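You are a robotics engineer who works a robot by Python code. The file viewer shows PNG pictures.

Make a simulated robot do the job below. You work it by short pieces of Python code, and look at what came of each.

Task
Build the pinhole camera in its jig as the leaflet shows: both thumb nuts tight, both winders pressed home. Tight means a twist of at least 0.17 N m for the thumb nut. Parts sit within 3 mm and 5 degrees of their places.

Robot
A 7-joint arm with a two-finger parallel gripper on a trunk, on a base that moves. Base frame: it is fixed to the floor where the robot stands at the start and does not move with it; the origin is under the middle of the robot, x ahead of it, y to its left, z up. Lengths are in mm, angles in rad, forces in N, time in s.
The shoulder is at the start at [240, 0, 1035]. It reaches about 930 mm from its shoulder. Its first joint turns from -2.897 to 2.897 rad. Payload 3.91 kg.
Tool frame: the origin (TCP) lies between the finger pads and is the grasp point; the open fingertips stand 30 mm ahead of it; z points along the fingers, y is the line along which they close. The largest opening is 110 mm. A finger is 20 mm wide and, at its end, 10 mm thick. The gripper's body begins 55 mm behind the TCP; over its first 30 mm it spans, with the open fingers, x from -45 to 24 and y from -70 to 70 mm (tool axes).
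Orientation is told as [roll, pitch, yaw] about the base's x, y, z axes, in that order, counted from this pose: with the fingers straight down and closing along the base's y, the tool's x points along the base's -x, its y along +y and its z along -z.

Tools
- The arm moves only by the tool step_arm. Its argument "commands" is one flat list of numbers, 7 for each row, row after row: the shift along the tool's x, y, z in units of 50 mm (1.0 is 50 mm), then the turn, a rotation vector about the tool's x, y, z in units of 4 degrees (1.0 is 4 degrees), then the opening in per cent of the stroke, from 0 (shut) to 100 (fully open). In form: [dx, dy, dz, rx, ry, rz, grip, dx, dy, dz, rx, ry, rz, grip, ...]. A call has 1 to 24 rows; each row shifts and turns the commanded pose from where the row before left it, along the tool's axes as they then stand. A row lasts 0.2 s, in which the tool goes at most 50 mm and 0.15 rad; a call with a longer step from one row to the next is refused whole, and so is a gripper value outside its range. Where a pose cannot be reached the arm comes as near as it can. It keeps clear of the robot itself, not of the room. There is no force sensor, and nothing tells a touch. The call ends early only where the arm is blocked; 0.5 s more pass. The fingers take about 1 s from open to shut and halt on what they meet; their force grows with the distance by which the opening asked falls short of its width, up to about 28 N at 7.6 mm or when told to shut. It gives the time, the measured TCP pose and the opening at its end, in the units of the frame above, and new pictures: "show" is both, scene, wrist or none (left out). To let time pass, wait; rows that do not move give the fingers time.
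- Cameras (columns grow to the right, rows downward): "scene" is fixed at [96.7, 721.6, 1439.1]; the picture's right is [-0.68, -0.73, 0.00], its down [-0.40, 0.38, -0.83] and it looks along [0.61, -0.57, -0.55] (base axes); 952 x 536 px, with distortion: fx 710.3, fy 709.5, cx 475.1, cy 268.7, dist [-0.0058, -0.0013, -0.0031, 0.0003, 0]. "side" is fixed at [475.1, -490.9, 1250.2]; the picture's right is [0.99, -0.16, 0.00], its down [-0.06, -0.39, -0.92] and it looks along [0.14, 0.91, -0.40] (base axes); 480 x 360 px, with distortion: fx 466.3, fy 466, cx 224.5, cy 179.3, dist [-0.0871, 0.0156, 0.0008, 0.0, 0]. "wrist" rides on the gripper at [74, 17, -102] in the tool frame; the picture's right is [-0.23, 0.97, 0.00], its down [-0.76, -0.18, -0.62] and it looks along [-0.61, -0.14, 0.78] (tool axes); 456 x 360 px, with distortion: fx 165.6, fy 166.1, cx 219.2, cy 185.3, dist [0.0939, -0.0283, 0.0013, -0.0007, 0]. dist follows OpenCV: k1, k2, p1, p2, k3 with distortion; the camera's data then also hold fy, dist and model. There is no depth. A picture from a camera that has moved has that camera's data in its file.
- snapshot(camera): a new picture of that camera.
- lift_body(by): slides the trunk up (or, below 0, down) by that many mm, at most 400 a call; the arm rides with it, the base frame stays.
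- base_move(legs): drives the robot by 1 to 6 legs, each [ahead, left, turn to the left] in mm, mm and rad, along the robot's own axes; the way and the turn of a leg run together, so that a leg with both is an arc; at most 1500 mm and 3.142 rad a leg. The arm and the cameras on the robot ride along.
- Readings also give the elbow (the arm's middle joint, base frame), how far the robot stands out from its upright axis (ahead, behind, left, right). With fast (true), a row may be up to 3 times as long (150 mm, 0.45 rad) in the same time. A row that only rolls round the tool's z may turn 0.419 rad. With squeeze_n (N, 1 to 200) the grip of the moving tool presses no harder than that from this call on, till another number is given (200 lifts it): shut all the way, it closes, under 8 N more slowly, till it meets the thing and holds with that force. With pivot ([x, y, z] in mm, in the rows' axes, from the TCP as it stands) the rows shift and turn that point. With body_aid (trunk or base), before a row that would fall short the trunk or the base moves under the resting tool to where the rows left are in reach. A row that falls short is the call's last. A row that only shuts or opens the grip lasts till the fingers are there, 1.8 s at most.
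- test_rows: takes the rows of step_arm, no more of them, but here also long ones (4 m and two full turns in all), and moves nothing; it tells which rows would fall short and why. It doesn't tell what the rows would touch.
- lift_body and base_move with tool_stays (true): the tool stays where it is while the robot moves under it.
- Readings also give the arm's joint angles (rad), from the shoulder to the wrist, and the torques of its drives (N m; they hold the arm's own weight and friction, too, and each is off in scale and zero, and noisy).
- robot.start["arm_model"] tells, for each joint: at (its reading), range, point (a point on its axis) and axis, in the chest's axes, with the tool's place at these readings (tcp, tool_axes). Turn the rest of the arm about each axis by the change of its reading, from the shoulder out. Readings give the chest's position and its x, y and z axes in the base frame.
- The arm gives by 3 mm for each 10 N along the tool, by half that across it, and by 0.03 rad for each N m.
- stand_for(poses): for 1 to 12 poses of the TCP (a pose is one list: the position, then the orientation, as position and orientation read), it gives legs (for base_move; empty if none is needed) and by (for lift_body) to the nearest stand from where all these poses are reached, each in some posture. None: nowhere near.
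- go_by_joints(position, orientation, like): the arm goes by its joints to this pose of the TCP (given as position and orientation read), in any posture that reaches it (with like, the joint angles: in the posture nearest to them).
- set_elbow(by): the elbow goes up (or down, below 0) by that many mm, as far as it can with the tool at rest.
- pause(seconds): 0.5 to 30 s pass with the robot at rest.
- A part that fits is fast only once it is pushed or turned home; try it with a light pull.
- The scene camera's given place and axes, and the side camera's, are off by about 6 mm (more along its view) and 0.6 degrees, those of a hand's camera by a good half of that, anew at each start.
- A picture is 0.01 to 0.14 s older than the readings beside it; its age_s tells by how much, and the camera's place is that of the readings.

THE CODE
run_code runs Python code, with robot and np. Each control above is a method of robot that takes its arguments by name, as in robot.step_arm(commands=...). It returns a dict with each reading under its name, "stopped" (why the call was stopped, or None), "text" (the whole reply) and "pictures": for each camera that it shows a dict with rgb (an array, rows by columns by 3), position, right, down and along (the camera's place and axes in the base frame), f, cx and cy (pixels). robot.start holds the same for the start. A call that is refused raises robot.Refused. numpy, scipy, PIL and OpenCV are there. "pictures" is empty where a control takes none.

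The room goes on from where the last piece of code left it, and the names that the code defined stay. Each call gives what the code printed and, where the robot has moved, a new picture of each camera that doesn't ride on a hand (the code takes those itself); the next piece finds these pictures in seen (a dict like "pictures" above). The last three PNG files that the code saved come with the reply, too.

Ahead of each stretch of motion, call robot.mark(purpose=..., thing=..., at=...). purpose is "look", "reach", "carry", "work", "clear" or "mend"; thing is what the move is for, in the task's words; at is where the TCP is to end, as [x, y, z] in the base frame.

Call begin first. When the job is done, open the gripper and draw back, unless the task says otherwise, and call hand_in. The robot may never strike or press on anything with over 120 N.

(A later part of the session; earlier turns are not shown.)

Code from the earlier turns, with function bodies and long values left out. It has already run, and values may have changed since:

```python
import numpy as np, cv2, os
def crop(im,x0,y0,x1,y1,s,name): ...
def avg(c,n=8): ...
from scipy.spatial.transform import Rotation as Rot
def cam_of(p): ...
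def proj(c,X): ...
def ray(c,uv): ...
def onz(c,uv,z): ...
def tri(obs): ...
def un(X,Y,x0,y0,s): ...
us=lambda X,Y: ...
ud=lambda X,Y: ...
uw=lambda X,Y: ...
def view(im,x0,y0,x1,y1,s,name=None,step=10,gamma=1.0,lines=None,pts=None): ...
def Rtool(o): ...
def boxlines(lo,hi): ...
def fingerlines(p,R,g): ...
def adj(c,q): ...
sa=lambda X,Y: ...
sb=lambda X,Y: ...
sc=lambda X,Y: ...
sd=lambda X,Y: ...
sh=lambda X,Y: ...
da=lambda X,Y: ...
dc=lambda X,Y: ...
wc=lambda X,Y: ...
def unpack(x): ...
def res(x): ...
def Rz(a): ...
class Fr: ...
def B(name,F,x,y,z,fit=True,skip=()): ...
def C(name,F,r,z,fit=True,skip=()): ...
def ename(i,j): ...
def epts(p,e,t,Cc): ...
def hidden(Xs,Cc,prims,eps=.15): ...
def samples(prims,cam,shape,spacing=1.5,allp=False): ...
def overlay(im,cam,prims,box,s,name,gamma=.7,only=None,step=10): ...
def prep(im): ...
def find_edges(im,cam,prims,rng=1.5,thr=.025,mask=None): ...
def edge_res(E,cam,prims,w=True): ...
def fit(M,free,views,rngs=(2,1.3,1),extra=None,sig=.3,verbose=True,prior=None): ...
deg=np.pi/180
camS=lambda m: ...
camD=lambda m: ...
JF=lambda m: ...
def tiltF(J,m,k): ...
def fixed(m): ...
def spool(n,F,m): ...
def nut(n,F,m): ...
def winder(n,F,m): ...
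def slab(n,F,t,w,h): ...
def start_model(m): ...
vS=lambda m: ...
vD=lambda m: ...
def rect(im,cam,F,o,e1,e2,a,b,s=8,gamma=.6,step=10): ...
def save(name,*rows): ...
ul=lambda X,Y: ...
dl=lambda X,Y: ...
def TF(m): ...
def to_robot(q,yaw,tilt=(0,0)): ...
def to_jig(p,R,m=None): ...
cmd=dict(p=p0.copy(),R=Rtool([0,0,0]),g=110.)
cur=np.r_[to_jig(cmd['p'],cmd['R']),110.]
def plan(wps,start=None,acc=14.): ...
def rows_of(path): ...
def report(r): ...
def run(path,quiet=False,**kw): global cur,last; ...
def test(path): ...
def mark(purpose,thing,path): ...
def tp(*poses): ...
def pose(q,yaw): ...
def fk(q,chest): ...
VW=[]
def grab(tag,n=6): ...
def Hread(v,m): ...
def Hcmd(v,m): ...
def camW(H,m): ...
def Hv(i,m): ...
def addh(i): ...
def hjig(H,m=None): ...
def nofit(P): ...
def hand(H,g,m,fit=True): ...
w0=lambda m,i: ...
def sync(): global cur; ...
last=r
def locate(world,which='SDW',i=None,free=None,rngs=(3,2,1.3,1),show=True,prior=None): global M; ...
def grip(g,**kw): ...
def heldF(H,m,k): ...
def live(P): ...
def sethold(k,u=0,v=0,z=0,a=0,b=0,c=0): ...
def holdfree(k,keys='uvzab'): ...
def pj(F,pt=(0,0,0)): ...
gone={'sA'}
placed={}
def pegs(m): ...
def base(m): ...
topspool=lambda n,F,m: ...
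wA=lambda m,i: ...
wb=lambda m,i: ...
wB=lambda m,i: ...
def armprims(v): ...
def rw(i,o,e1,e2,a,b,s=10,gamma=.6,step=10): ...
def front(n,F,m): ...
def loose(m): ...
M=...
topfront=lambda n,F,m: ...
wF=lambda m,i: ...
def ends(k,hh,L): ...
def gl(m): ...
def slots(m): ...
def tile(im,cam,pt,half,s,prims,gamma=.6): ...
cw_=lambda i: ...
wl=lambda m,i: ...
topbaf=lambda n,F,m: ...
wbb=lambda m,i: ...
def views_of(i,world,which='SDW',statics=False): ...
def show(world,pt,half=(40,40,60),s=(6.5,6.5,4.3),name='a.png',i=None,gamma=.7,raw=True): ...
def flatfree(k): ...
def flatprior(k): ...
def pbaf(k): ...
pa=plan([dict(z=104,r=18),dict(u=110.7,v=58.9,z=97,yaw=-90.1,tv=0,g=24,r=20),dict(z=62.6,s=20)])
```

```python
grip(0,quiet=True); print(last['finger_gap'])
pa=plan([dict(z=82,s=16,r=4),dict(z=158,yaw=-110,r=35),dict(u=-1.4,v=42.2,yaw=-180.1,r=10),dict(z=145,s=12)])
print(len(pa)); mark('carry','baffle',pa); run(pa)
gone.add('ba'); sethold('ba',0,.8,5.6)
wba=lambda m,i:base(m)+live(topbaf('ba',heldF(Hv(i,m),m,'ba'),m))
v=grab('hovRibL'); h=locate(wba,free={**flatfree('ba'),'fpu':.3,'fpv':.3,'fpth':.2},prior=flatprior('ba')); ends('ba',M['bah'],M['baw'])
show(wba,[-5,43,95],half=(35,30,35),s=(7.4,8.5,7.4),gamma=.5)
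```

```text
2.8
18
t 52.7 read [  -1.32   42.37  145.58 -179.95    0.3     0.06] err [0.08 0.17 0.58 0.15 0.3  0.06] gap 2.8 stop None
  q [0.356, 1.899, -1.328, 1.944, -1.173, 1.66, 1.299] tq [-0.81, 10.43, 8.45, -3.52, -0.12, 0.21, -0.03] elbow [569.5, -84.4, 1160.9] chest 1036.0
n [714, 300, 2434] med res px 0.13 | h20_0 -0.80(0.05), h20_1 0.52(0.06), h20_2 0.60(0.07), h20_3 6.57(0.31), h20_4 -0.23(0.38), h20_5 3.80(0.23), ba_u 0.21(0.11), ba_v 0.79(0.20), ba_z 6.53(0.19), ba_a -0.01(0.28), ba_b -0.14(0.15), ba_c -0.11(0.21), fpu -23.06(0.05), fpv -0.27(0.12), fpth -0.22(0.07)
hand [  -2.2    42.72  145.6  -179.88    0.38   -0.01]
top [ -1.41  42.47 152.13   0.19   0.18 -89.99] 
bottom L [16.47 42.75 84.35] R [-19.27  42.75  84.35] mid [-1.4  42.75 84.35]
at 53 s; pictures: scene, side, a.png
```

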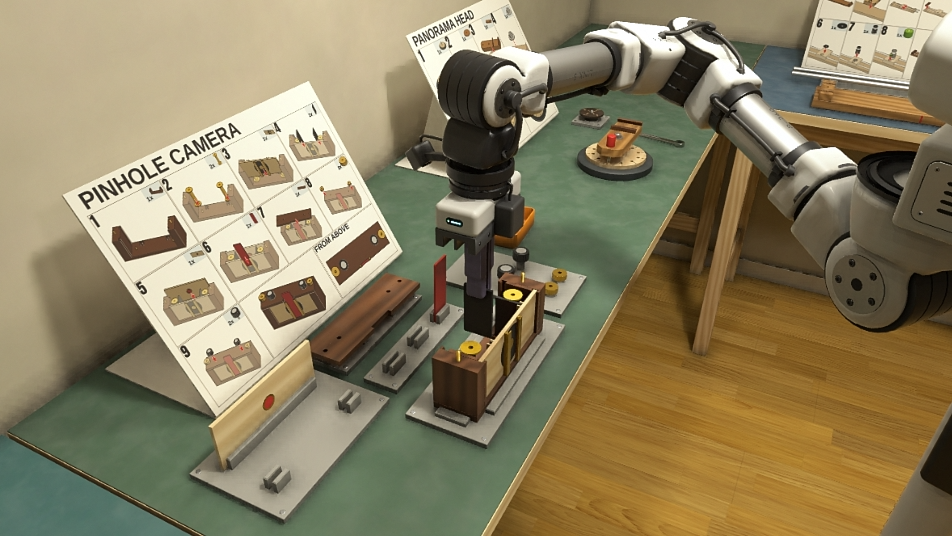

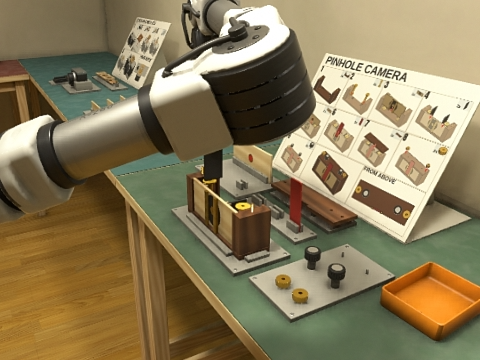

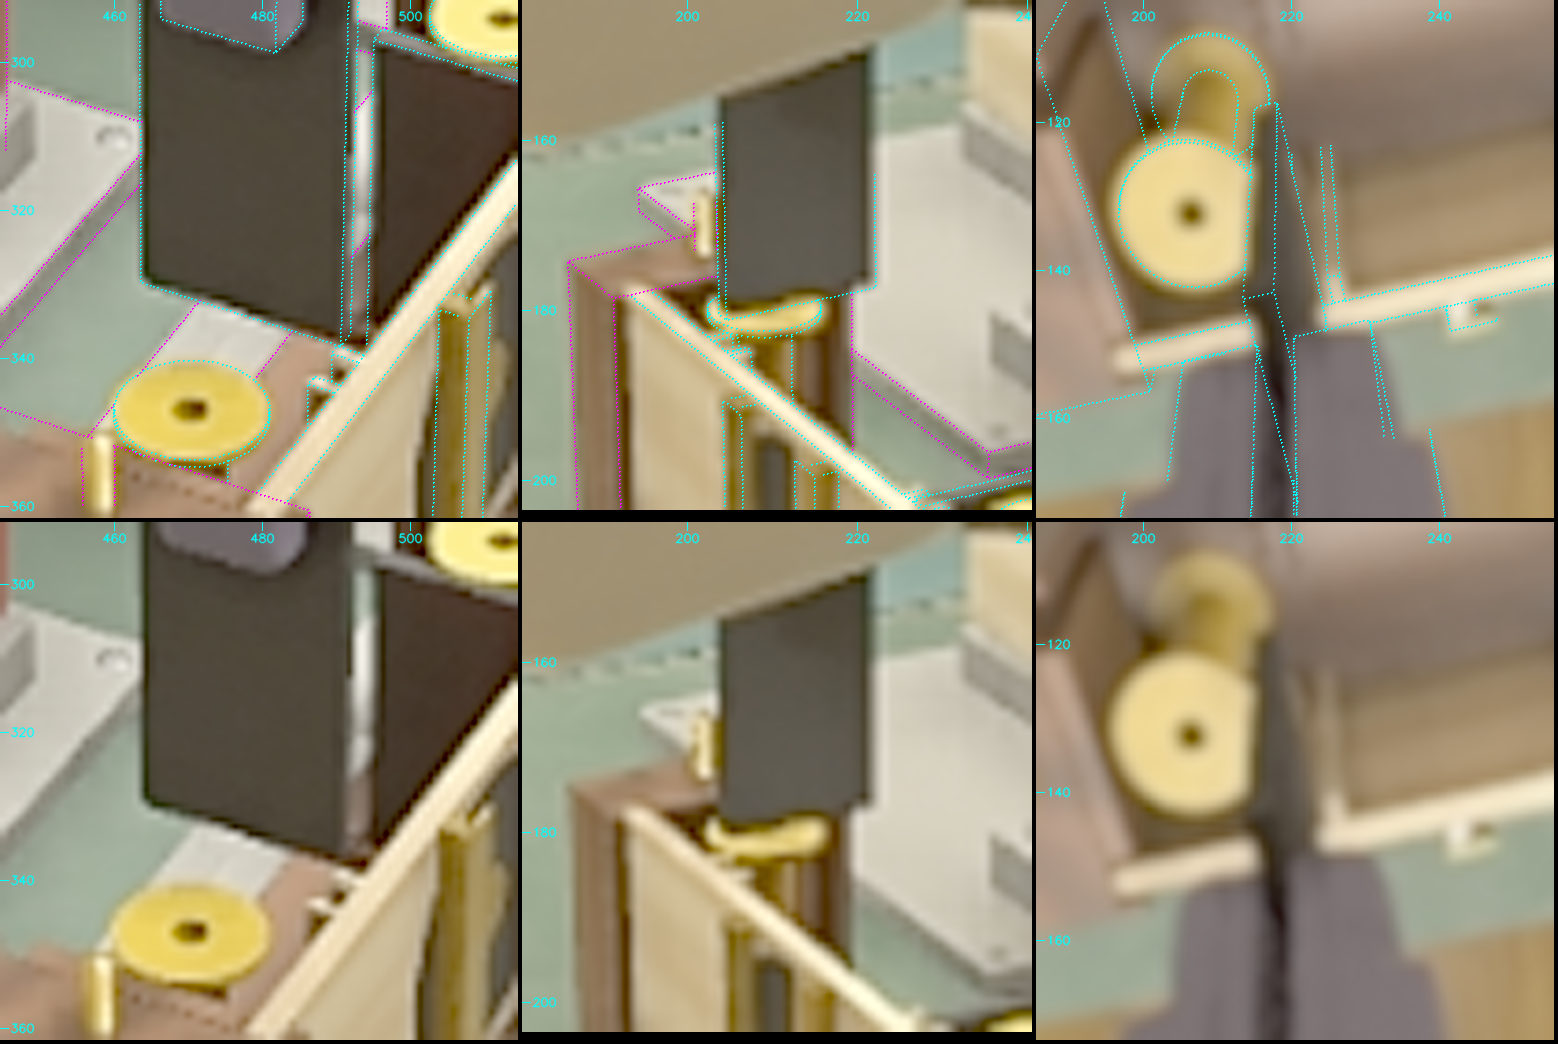

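```python
pa=plan([dict(u=-1.3,z=133.5,s=3.5)])
mark('carry','baffle',pa); run(pa)
v=grab('inRibL',4); h=locate(wba,free={**flatfree('ba')},prior=flatprior('ba'),rngs=(2,1.3,1)); ends('ba',M['bah'],M['baw'])
b=pj(heldF(Hv(len(VW)-1,M),M,'ba'),[0,0,-M['bah']])
if b[2]<74.5 and h[2]<135:
    pa=plan([dict(u=cur[0]+(-2.0-b[0]),v=cur[1]+(43-b[1])*.7,z=84,s=14,r=1),dict(z=77.3,s=4)])
    mark('carry','baffle',pa); run(pa)
    v=grab('lowRibL'); h=locate(wba,free={**flatfree('ba')},prior=flatprior('ba'),rngs=(2,1.3,1)); ends('ba',M['bah'],M['baw'])
show(lambda m,i:wba(m,i)+slots(m),[0,43,45],half=(35,25,35),s=(7.4,10,7.4),gamma=.5)
```

```text
t 53.7 read [  -1.07   41.93  134.48 -179.83    0.18   -0.06] err [ 0.23 -0.27  0.98  0.27  0.18 -0.06] gap 2.8 stop None
  q [0.358, 1.888, -1.349, 1.962, -1.192, 1.642, 1.302] tq [-0.15, 9.79, 8.51, -3.77, -0.14, 0.08, 0.07] elbow [569.3, -87.1, 1154.2] chest 1035.9
n [700, 278, 2431] med res px 0.13 | h21_0 -1.02(0.04), h21_1 0.42(0.06), h21_2 0.17(0.07), h21_3 5.09(0.31), h21_4 -1.79(0.38), h21_5 5.30(0.22), ba_u 0.14(0.11), ba_v 0.83(0.19), ba_z 6.55(0.23), ba_a -0.02(0.27), ba_b -0.15(0.15), ba_c -0.10(0.21)
hand [  -2.32   42.62  133.67 -179.8     0.29   -0.1 ]
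top [ -1.49  42.44 140.21   0.18   0.05 -89.9 ] 
bottom L [16.47 42.65 72.47] R [-19.26  42.58  72.41] mid [-1.39 42.61 72.44]
t 55.2 read [  -2.39   42.48   76.88 -179.83    0.3     0.06] err [-0.48  0.01 -0.42  0.27  0.3   0.06] gap 2.8 stop None
  q [0.358, 1.827, -1.452, 2.021, -1.286, 1.559, 1.326] tq [-0.78, 9.69, 8.93, -1.95, -0.08, 0.05, 0.07] elbow [574.8, -87.9, 1131.5] chest 1035.9
n [575, 226, 2638] med res px 0.14 | h22_0 -0.65(0.03), h22_1 0.51(0.04), h22_2 -0.40(0.06), h22_3 5.95(0.38), h22_4 -0.85(0.48), h22_5 5.97(0.23), ba_u 0.04(0.12), ba_v 0.80(0.29), ba_z 5.99(0.41), ba_a 0.89(0.91), ba_b 0.03(0.16), ba_c 0.00(0.24)
hand [  -2.56   42.98   76.9  -179.76    0.34   -0.05]
top [ -1.77  42.91  82.89   1.03  -0.44 -89.75] 
bottom L [17.21 43.43 15.42] R [-18.52  43.28  14.83] mid [-0.66 43.35 15.12]
at 55 s; pictures: scene, side, a.png
```

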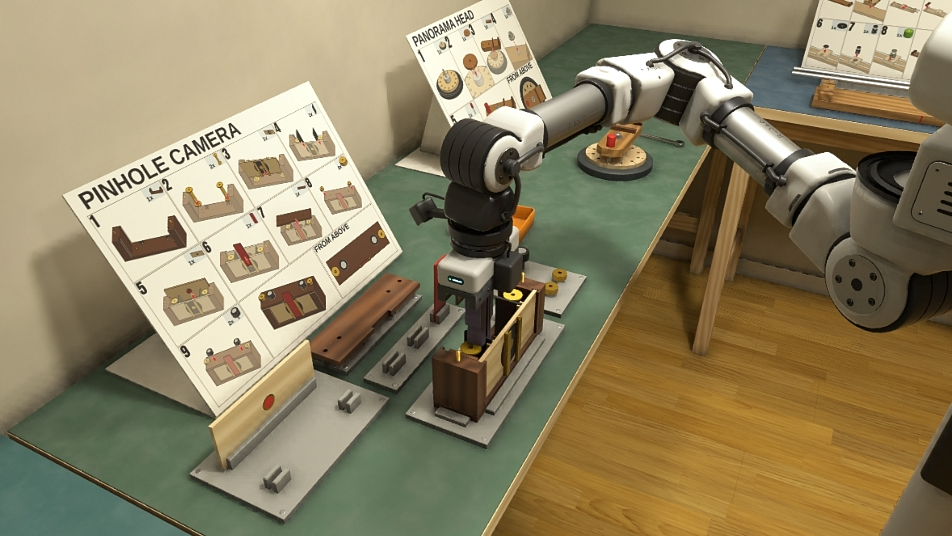

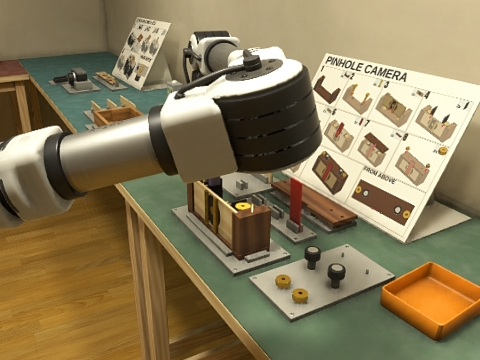

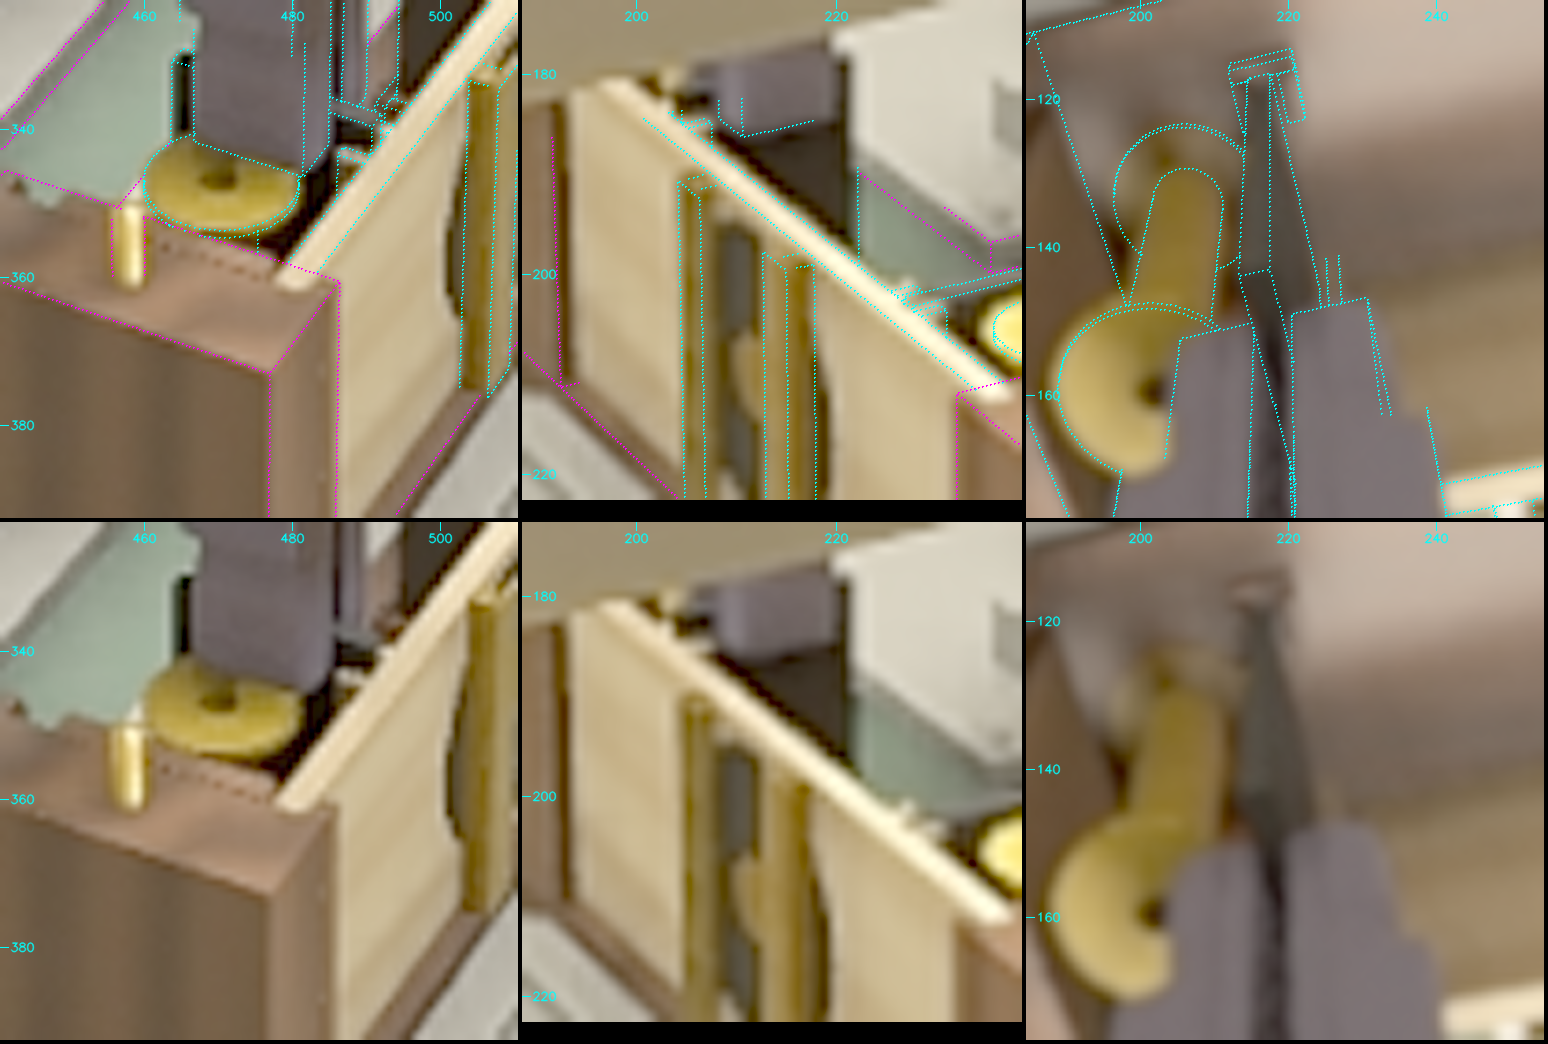

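```python
robot.mark(purpose='clear',thing='baffle',at=[float(x) for x in cmd['p'].round(1)])
grip(10)
v=grab('relL'); placed['ba']=pbaf('qL')
h=locate(wb,free=dict(qLu=.5,qLv=.5,qLz=3,qLa=.5,qLb=.5),rngs=(2,1.3,1))
show(lambda m,i:base(m)+slots(m),[0,43,65],half=(30,25,35),s=(8.6,10,7.4),gamma=.5)
```

```text
t 56.0 read [  -2.52   42.55   77.08 -179.83    0.3    -0.06] err [-0.61  0.08 -0.22  0.27  0.3  -0.06] gap 9.6 stop None
  q [0.358, 1.827, -1.452, 2.021, -1.286, 1.559, 1.326] tq [-0.89, 9.67, 8.53, -3.11, -0.02, 0.1, 0.05] elbow [574.8, -87.9, 1131.5] chest 1035.9
n [571, 232, 2628] med res px 0.14 | h23_0 -0.81(0.03), h23_1 0.61(0.04), h23_2 -0.29(0.06), h23_3 6.02(0.39), h23_4 -0.75(0.48), h23_5 6.23(0.23), qLu -1.85(0.38), qLv 43.35(0.31), qLz 10.15(0.31), qLa 0.20(0.30), qLb 0.08(0.37)
hand [  -2.72   43.08   77.01 -179.74    0.35   -0.04]
at 56 s; pictures: scene, side, a.png
```

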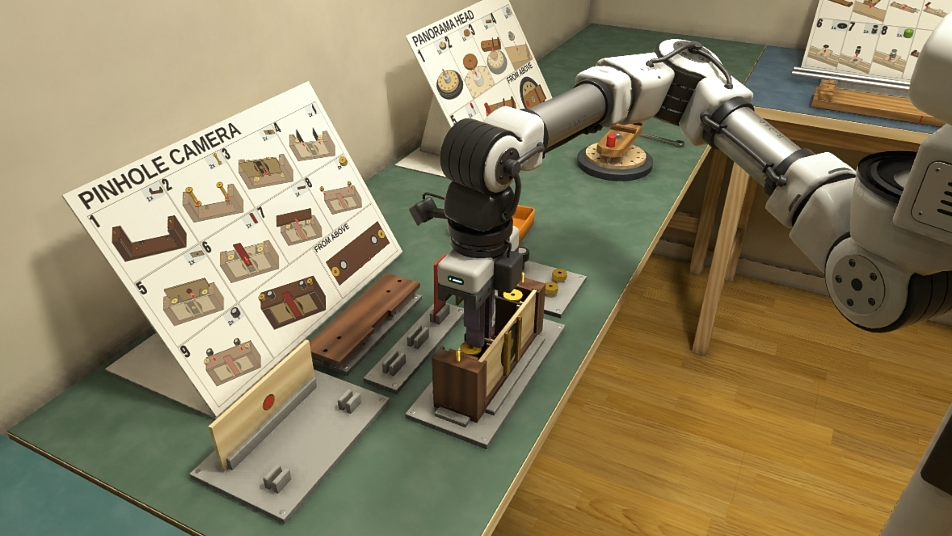

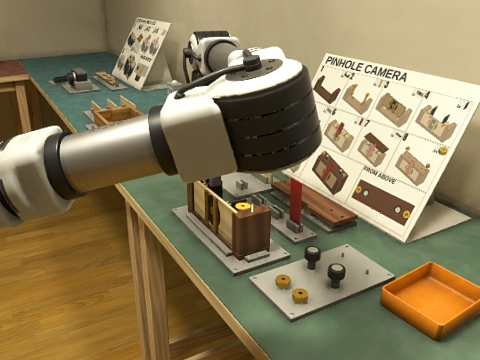

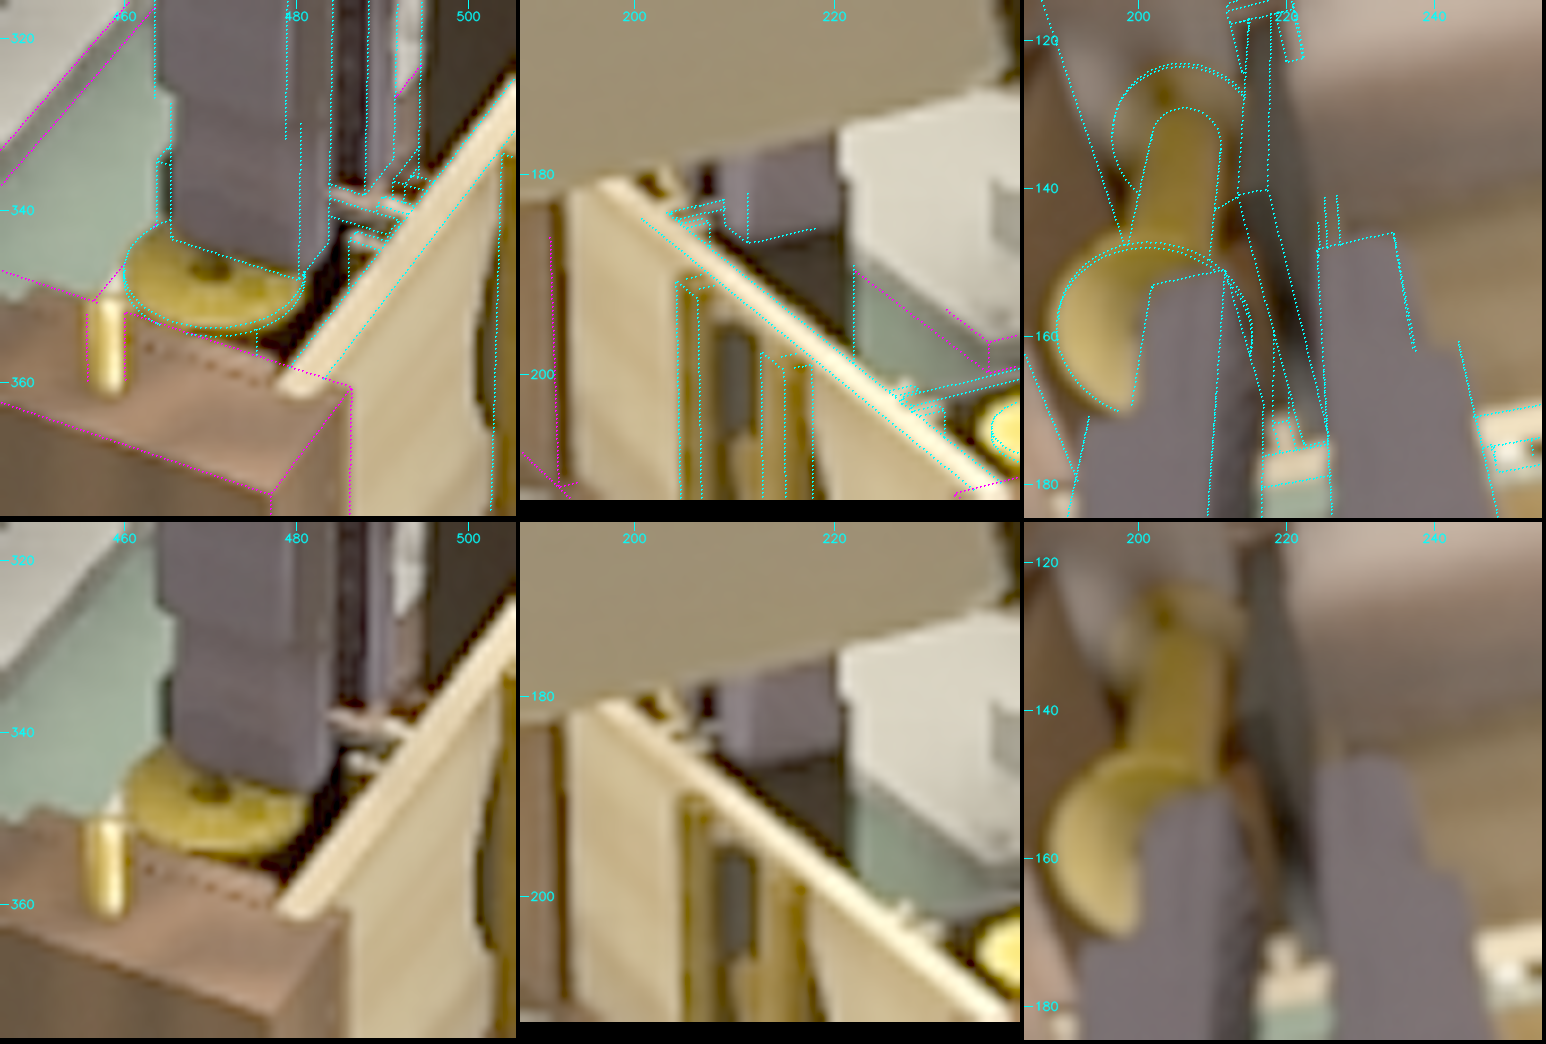

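```python
pa=plan([dict(z=108,r=18),dict(u=185.7,v=209.2,z=100,yaw=-90.1,tv=0,g=26,r=22),dict(z=47,s=22)])
test(pa); mark('reach','back panel',pa); run(pa)
wl=lambda m,i:[{**p,'live':True} if p['n'] in('bk','sh','lid') else p for p in base(m)]
v=grab('atBk'); h=locate(wl,free=dict(bku=.3,bkv=.3,bkx=.3,bkth=.2,qLz=2,qLu=.5,qLv=.5,qRz=2))
show(wl,[185,210,50],raw=False,half=(60,40,80),s=(4.3,6.5,3.2))
```

```text
18 rows ['every row is in reach']
t 60.0 read [187.06 207.74  45.91 -90.22   0.07  -0.17] err [ 1.36 -1.46 -1.09 -0.12  0.07 -0.17] gap 25.6 stop None
  q [-0.358, 1.684, -1.557, 0.941, -1.487, 1.648, -0.613] tq [0.4, 15.69, 7.29, -0.22, -0.2, 0.01, 0.14] elbow [563.3, 159.3, 1076.3] chest 1035.5
n [1245, 635, 1008] med res px 0.09 | h24_0 -0.71(0.06), h24_1 0.77(0.05), h24_2 -1.04(0.13), h24_3 3.03(0.83), h24_4 1.99(0.94), h24_5 -1.41(0.70), bku 185.11(0.15), bkv 209.89(0.08), bkx 0.02(0.14), bkth 0.03(0.05), qLz 10.20(0.20), qLu -1.53(0.27), qLv 43.00(0.22), qRz 10.07(0.15)
hand [184.99 209.97  45.96 -90.18   0.17   0.11]
at 60 s; pictures: scene, side, a.png
```

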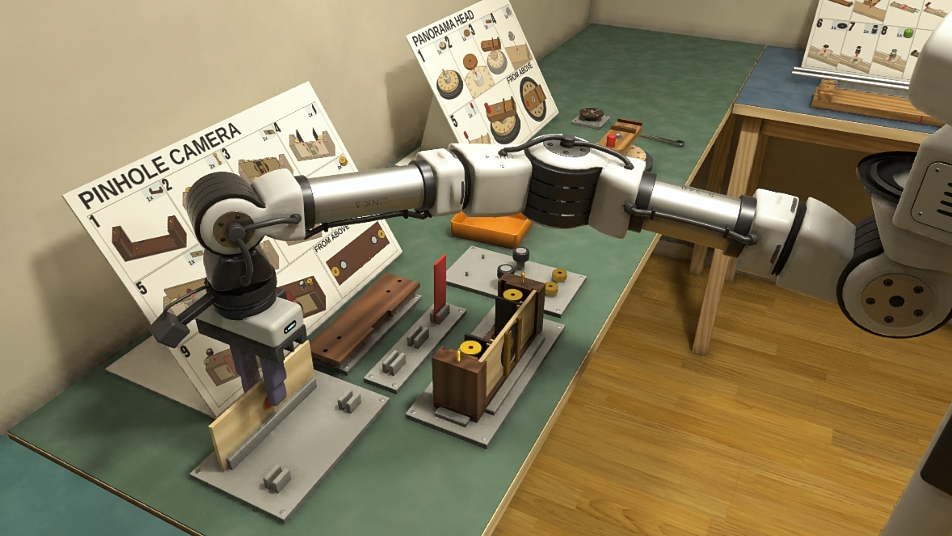

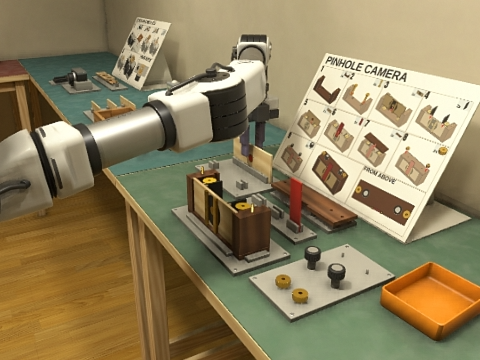

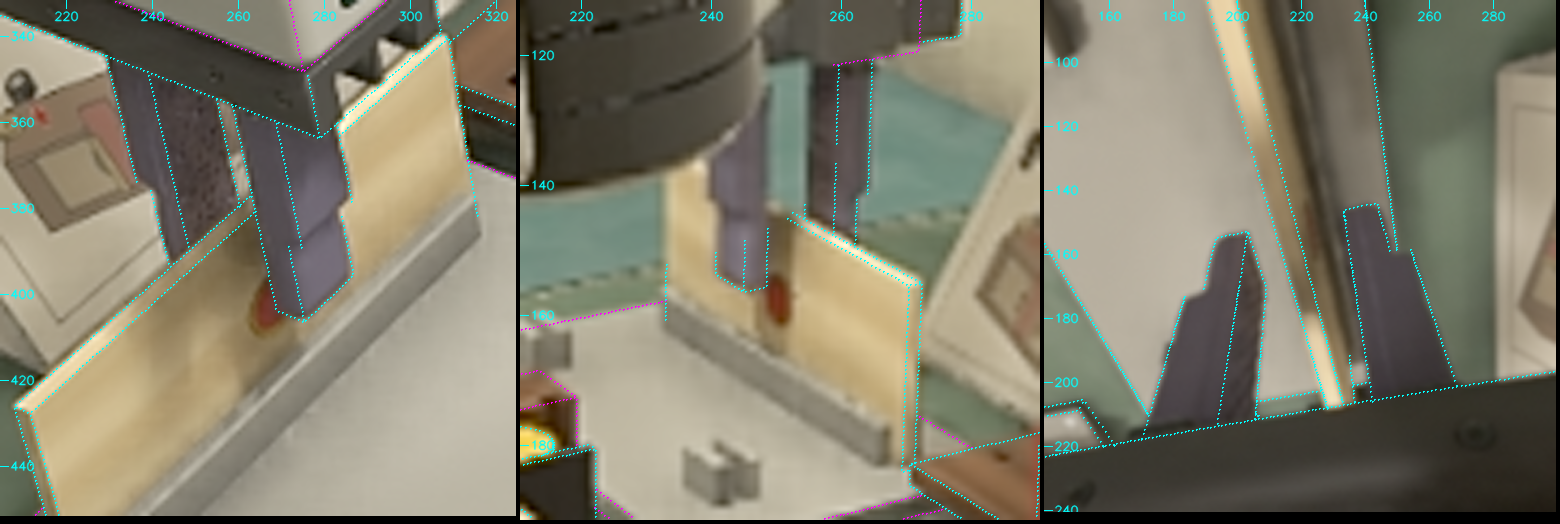

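```python
grip(0,quiet=True); print(last['finger_gap'])
pa=plan([dict(z=66,s=16,r=4),dict(z=148,r=40),dict(u=23.0,v=-.6,yaw=-90.2,r=10),dict(z=129.5,s=12)])
print(len(pa)); mark('carry','back panel',pa); run(pa)
gone.add('bk'); sethold('bk',0,-.1,21.7)
topbk=lambda n,F,m:[B(n,F,(-m['pth'],m['pth']),(-m['pl'],m['pl']),(-m['ph'],0))]
wK=lambda m,i:base(m)+live(topbk('bk',heldF(Hv(i,m),m,'bk'),m))
v=grab('hovGrooveB'); h=locate(wK,free=flatfree('bk'),prior=flatprior('bk')); ends('bk',M['ph'],M['pl'])
vs=views_of(len(VW)-1,lambda m,i:wK(m,i)+gl(m))
a=overlay(*vs[0](M)[:3],(420,215,550,375),6,None); b=overlay(*vs[2](M),(150,0,290,210),4.6,None,step=20); save('a.png',[a,b])
```

```text
4.0
14
t 64.0 read [ 22.96  -1.96 130.7  -90.22   0.07  -0.17] err [-0.04 -1.36  1.2  -0.02  0.07 -0.17] gap 4.0 stop None
  q [0.428, 1.819, -1.325, 1.927, -1.25, 1.707, -0.363] tq [0.23, 10.59, 9.03, -2.48, -0.04, 0.04, 0.13] elbow [569.8, -112.1, 1133.7] chest 1033.5
n [890, 117, 2076] med res px 0.11 | h25_0 -1.18(0.05), h25_1 0.69(0.06), h25_2 -0.06(0.09), h25_3 0.26(0.59), h25_4 0.42(0.41), h25_5 0.05(0.45), bk_u -0.02(0.07), bk_v 0.12(0.09), bk_z 22.19(0.19), bk_a -0.31(0.16), bk_b -0.27(0.09), bk_c -0.04(0.06)
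hand [ 21.82   0.09 129.44 -90.2    0.01   0.02]
top [ 21.81   0.21 151.63  -0.29  -0.25  -0.23] 
bottom L [22.44 80.52 83.57] R [ 21.77 -80.79  84.39] mid [22.11 -0.13 83.98]
at 64 s; pictures: scene, side, a.png
```

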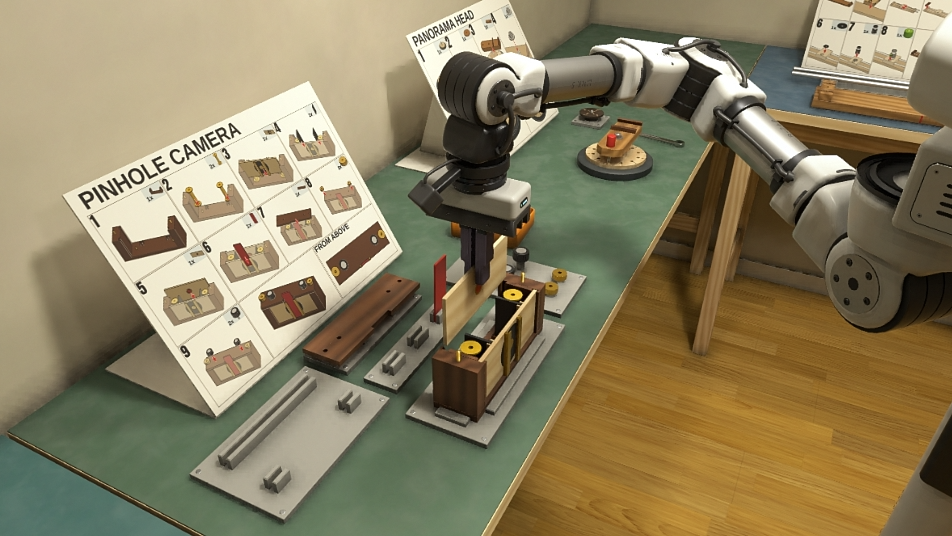

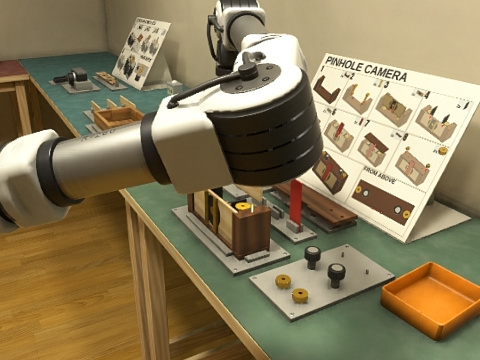

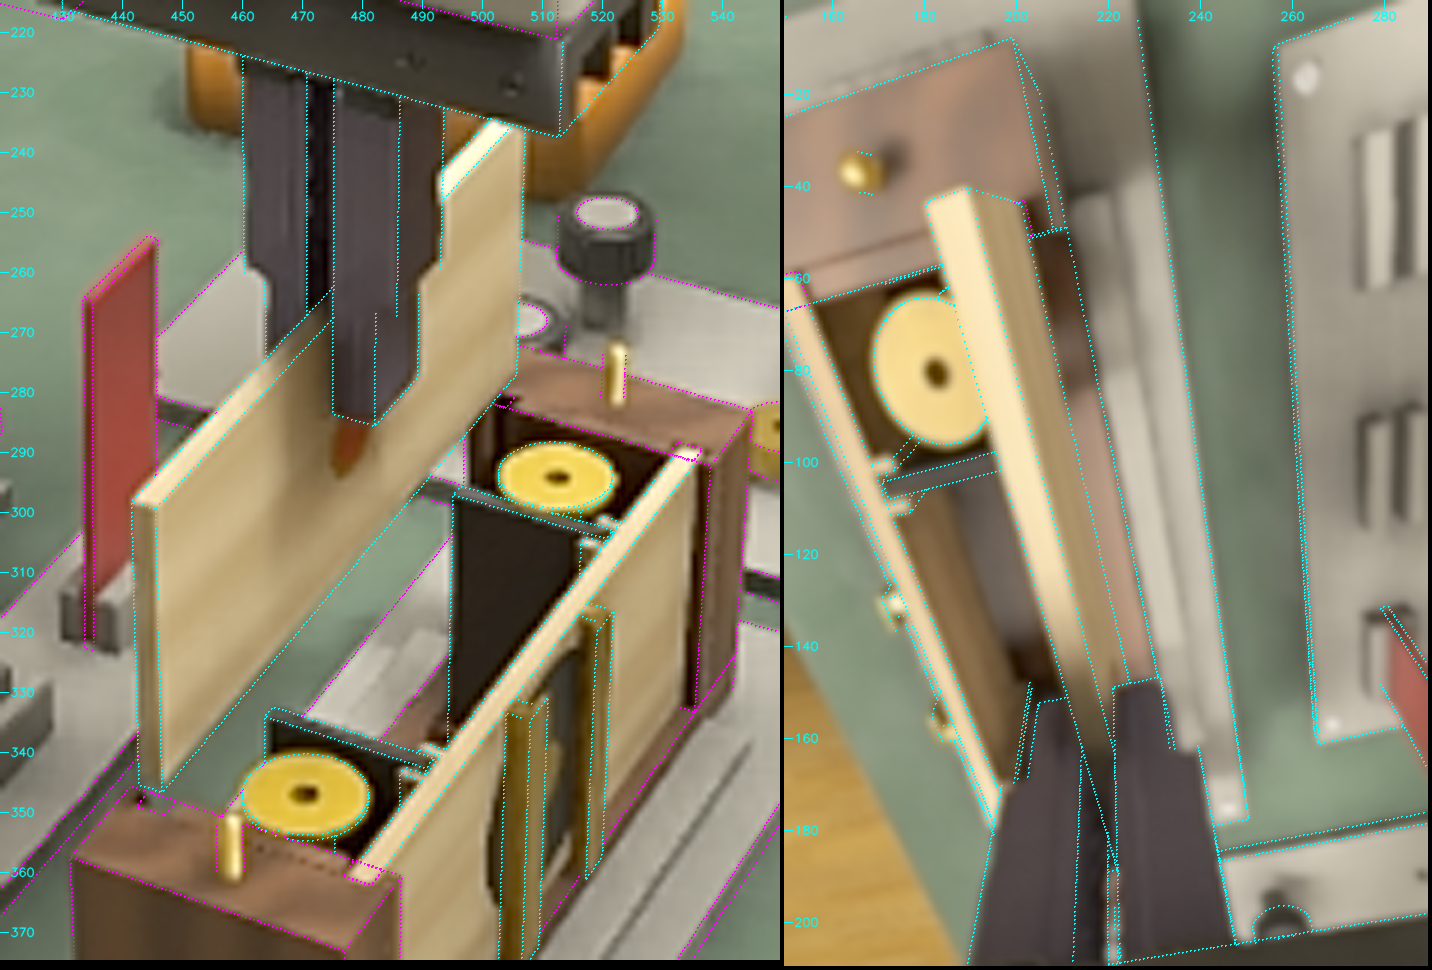

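```python
pa=plan([dict(u=23.4,v=-.7,yaw=-90.05,tu=.12,z=126.5,s=3,r=1),dict(z=119,s=3)])
mark('carry','back panel',pa); run(pa)
v=grab('inB',4); h=locate(wK,free=flatfree('bk'),prior=flatprior('bk'),rngs=(2,1.3,1)); ends('bk',M['ph'],M['pl'])
F=heldF(Hv(len(VW)-1,M),M,'bk'); b=pj(F,[0,0,-M['ph']])
if max(pj(F,[0,s_*80,-M['ph']])[2] for s_ in (1,-1))<75.5:
    pa=plan([dict(u=cur[0]+(22.6-b[0])*.7,v=cur[1]-b[1]*.7,z=63,s=14,r=1),dict(z=55.5,s=4)])
    mark('carry','back panel',pa); run(pa)
    v=grab('setB'); h=locate(wK,free=flatfree('bk'),prior=flatprior('bk'),rngs=(2,1.3,1)); ends('bk',M['ph'],M['pl'])
show(wK,[22,0,60],half=(65,60,80),s=(4,4.3,3.2),raw=False)
```

```text
t 65.1 read [ 24.06  -1.54 119.6  -90.22   0.18  -0.17] err [ 0.66 -0.84  0.6  -0.17  0.06 -0.17] gap 4.0 stop None
  q [0.429, 1.806, -1.342, 1.936, -1.265, 1.693, -0.361] tq [-1.12, 10.48, 9.01, -2.74, -0.13, 0.09, 0.09] elbow [570.8, -115.0, 1127.1] chest 1033.5
n [876, 95, 2130] med res px 0.10 | h26_0 -1.04(0.04), h26_1 0.50(0.06), h26_2 -0.12(0.09), h26_3 -0.71(0.62), h26_4 0.33(0.44), h26_5 -2.40(0.45), bk_u -0.03(0.07), bk_v 0.12(0.09), bk_z 22.44(0.20), bk_a -0.39(0.15), bk_b -0.22(0.09), bk_c -0.08(0.06)
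hand [ 22.36  -0.2  118.88 -90.19   0.08   0.02]
top [ 22.34  -0.11 141.32  -0.31  -0.2   -0.26] 
bottom L [22.94 80.18 73.23] R [ 22.2  -81.13  74.1 ] mid [22.57 -0.48 73.66]
t 66.8 read [ 23.46  -1.35  57.3  -90.22   0.07  -0.17] err [ 0.04 -0.99  1.8  -0.17 -0.05 -0.17] gap 4.0 stop None
  q [0.435, 1.733, -1.454, 1.993, -1.374, 1.609, -0.342] tq [-1.15, 10.74, 8.56, -2.09, 0.1, 0.3, 0.13] elbow [576.3, -115.7, 1094.1] chest 1033.5
n [709, 12, 2087] med res px 0.09 | h27_0 -1.24(0.03), h27_1 0.30(0.03), h27_2 0.27(0.07), h27_3 -0.79(0.75), h27_4 1.04(0.47), h27_5 -1.94(0.41), bk_u 0.00(0.10), bk_v 0.13(1.50), bk_z 21.98(0.27), bk_a -0.06(0.29), bk_b -0.06(0.23), bk_c -0.03(0.11)
hand [ 22.18  -0.07  55.77 -90.16   0.07   0.06]
top [22.2   0.03 77.75  0.02 -0.   -0.19] 
bottom L [22.48 80.71 10.12] R [ 21.93 -80.61  10.07] mid [22.21  0.05 10.09]
at 67 s; pictures: scene, side, a.png
```

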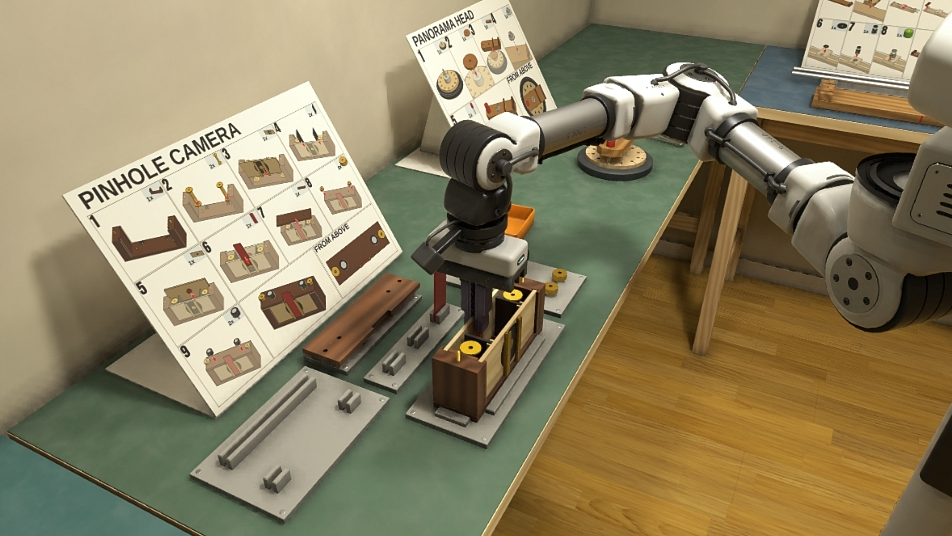

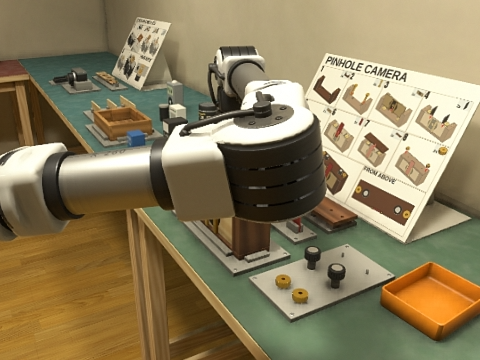

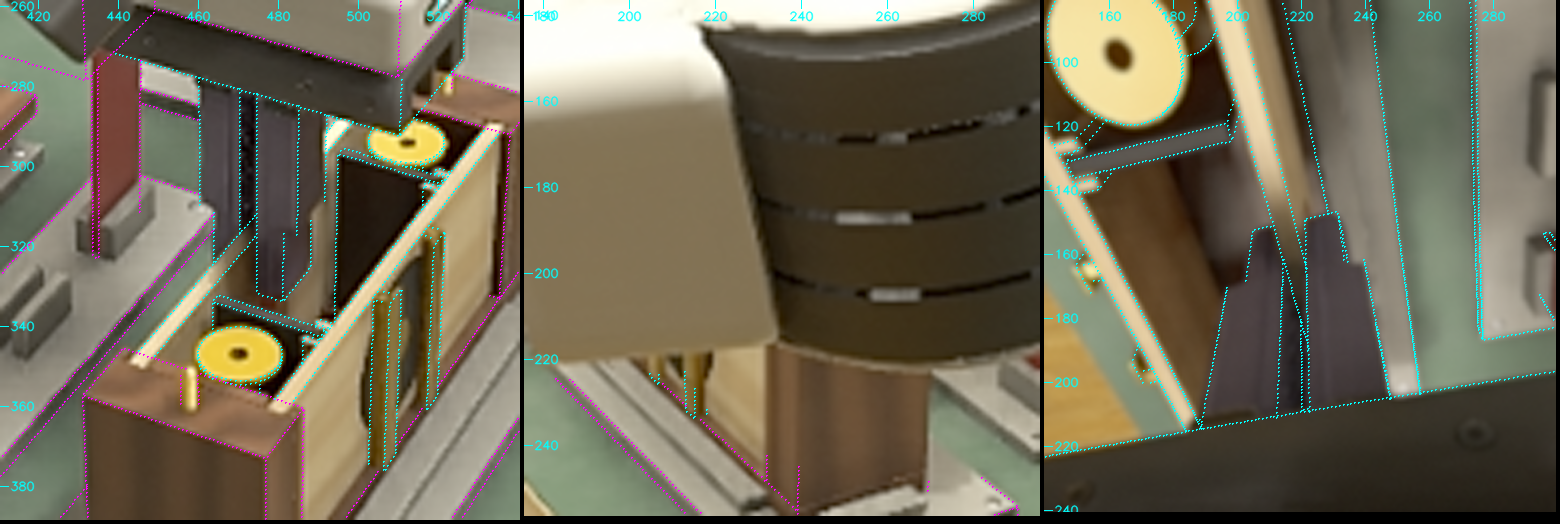

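```python
M.update(bpu=22.3,bpv=0,bpth=-.15,bpx=0)
placed['bk']=lambda m:live(slab('bp',JF(m).sub([m['bpu'],m['bpv'],10.2],R=Rz(m['bpth']*deg)@Rot.from_euler('y',m['bpx']*deg).as_matrix()),m['pth'],m['pl'],m['ph']))
robot.mark(purpose='clear',thing='back panel',at=[float(x) for x in to_robot([22,0,110],-90)[0].round(1)])
grip(20,quiet=True)
pa=plan([dict(z=125,r=30),dict(u=110.1,v=-60.6,z=122,yaw=-90.1,tu=0,g=24,r=18),dict(z=79,s=20)])
mark('reach','shutter',pa); run(pa)
v=grab('atSh'); h=locate(wl,free=dict(shu=.5,shv=.5,shx=.5,shth=.3,sht=.3,shw=.5,shh=.5,bpu=.3,bpth=.2,fpu=.3,fpv=.3,fpth=.2,fpx=.3))
show(wl,[109,-60,70],half=(45,40,45),s=(5.7,6.5,5.7))
```

```text
t 70.0 read [109.11 -61.24  80.07 -90.11   0.07  -0.12] err [-0.99 -0.64  1.07 -0.01  0.07 -0.12] gap 23.2 stop None
  q [0.436, 1.74, -1.447, 1.693, -1.386, 1.669, -0.642] tq [-1.19, 11.89, 9.04, -2.18, -0.09, 0.08, 0.09] elbow [575.2, -120.4, 1100.1] chest 1033.5
n [1203, 55, 2369] med res px 0.10 | h28_0 -1.11(0.05), h28_1 0.03(0.08), h28_2 0.81(0.08), h28_3 4.56(0.78), h28_4 1.09(0.72), h28_5 2.23(0.60), shu 110.60(0.12), shv -60.25(0.15), shx -2.21(0.10), shth 0.05(0.17), sht 0.05(0.05), shw 17.09(0.14), shh 100.12(0.24), bpu 22.19(0.06), bpth -0.09(0.08), fpu -22.82(0.11), fpv -0.86(0.09), fpth -0.22(0.08), fpx -0.03(0.12)
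hand [108.99 -60.57  79.81 -89.97   0.26   0.06]
at 70 s; pictures: scene, side, a.png
```

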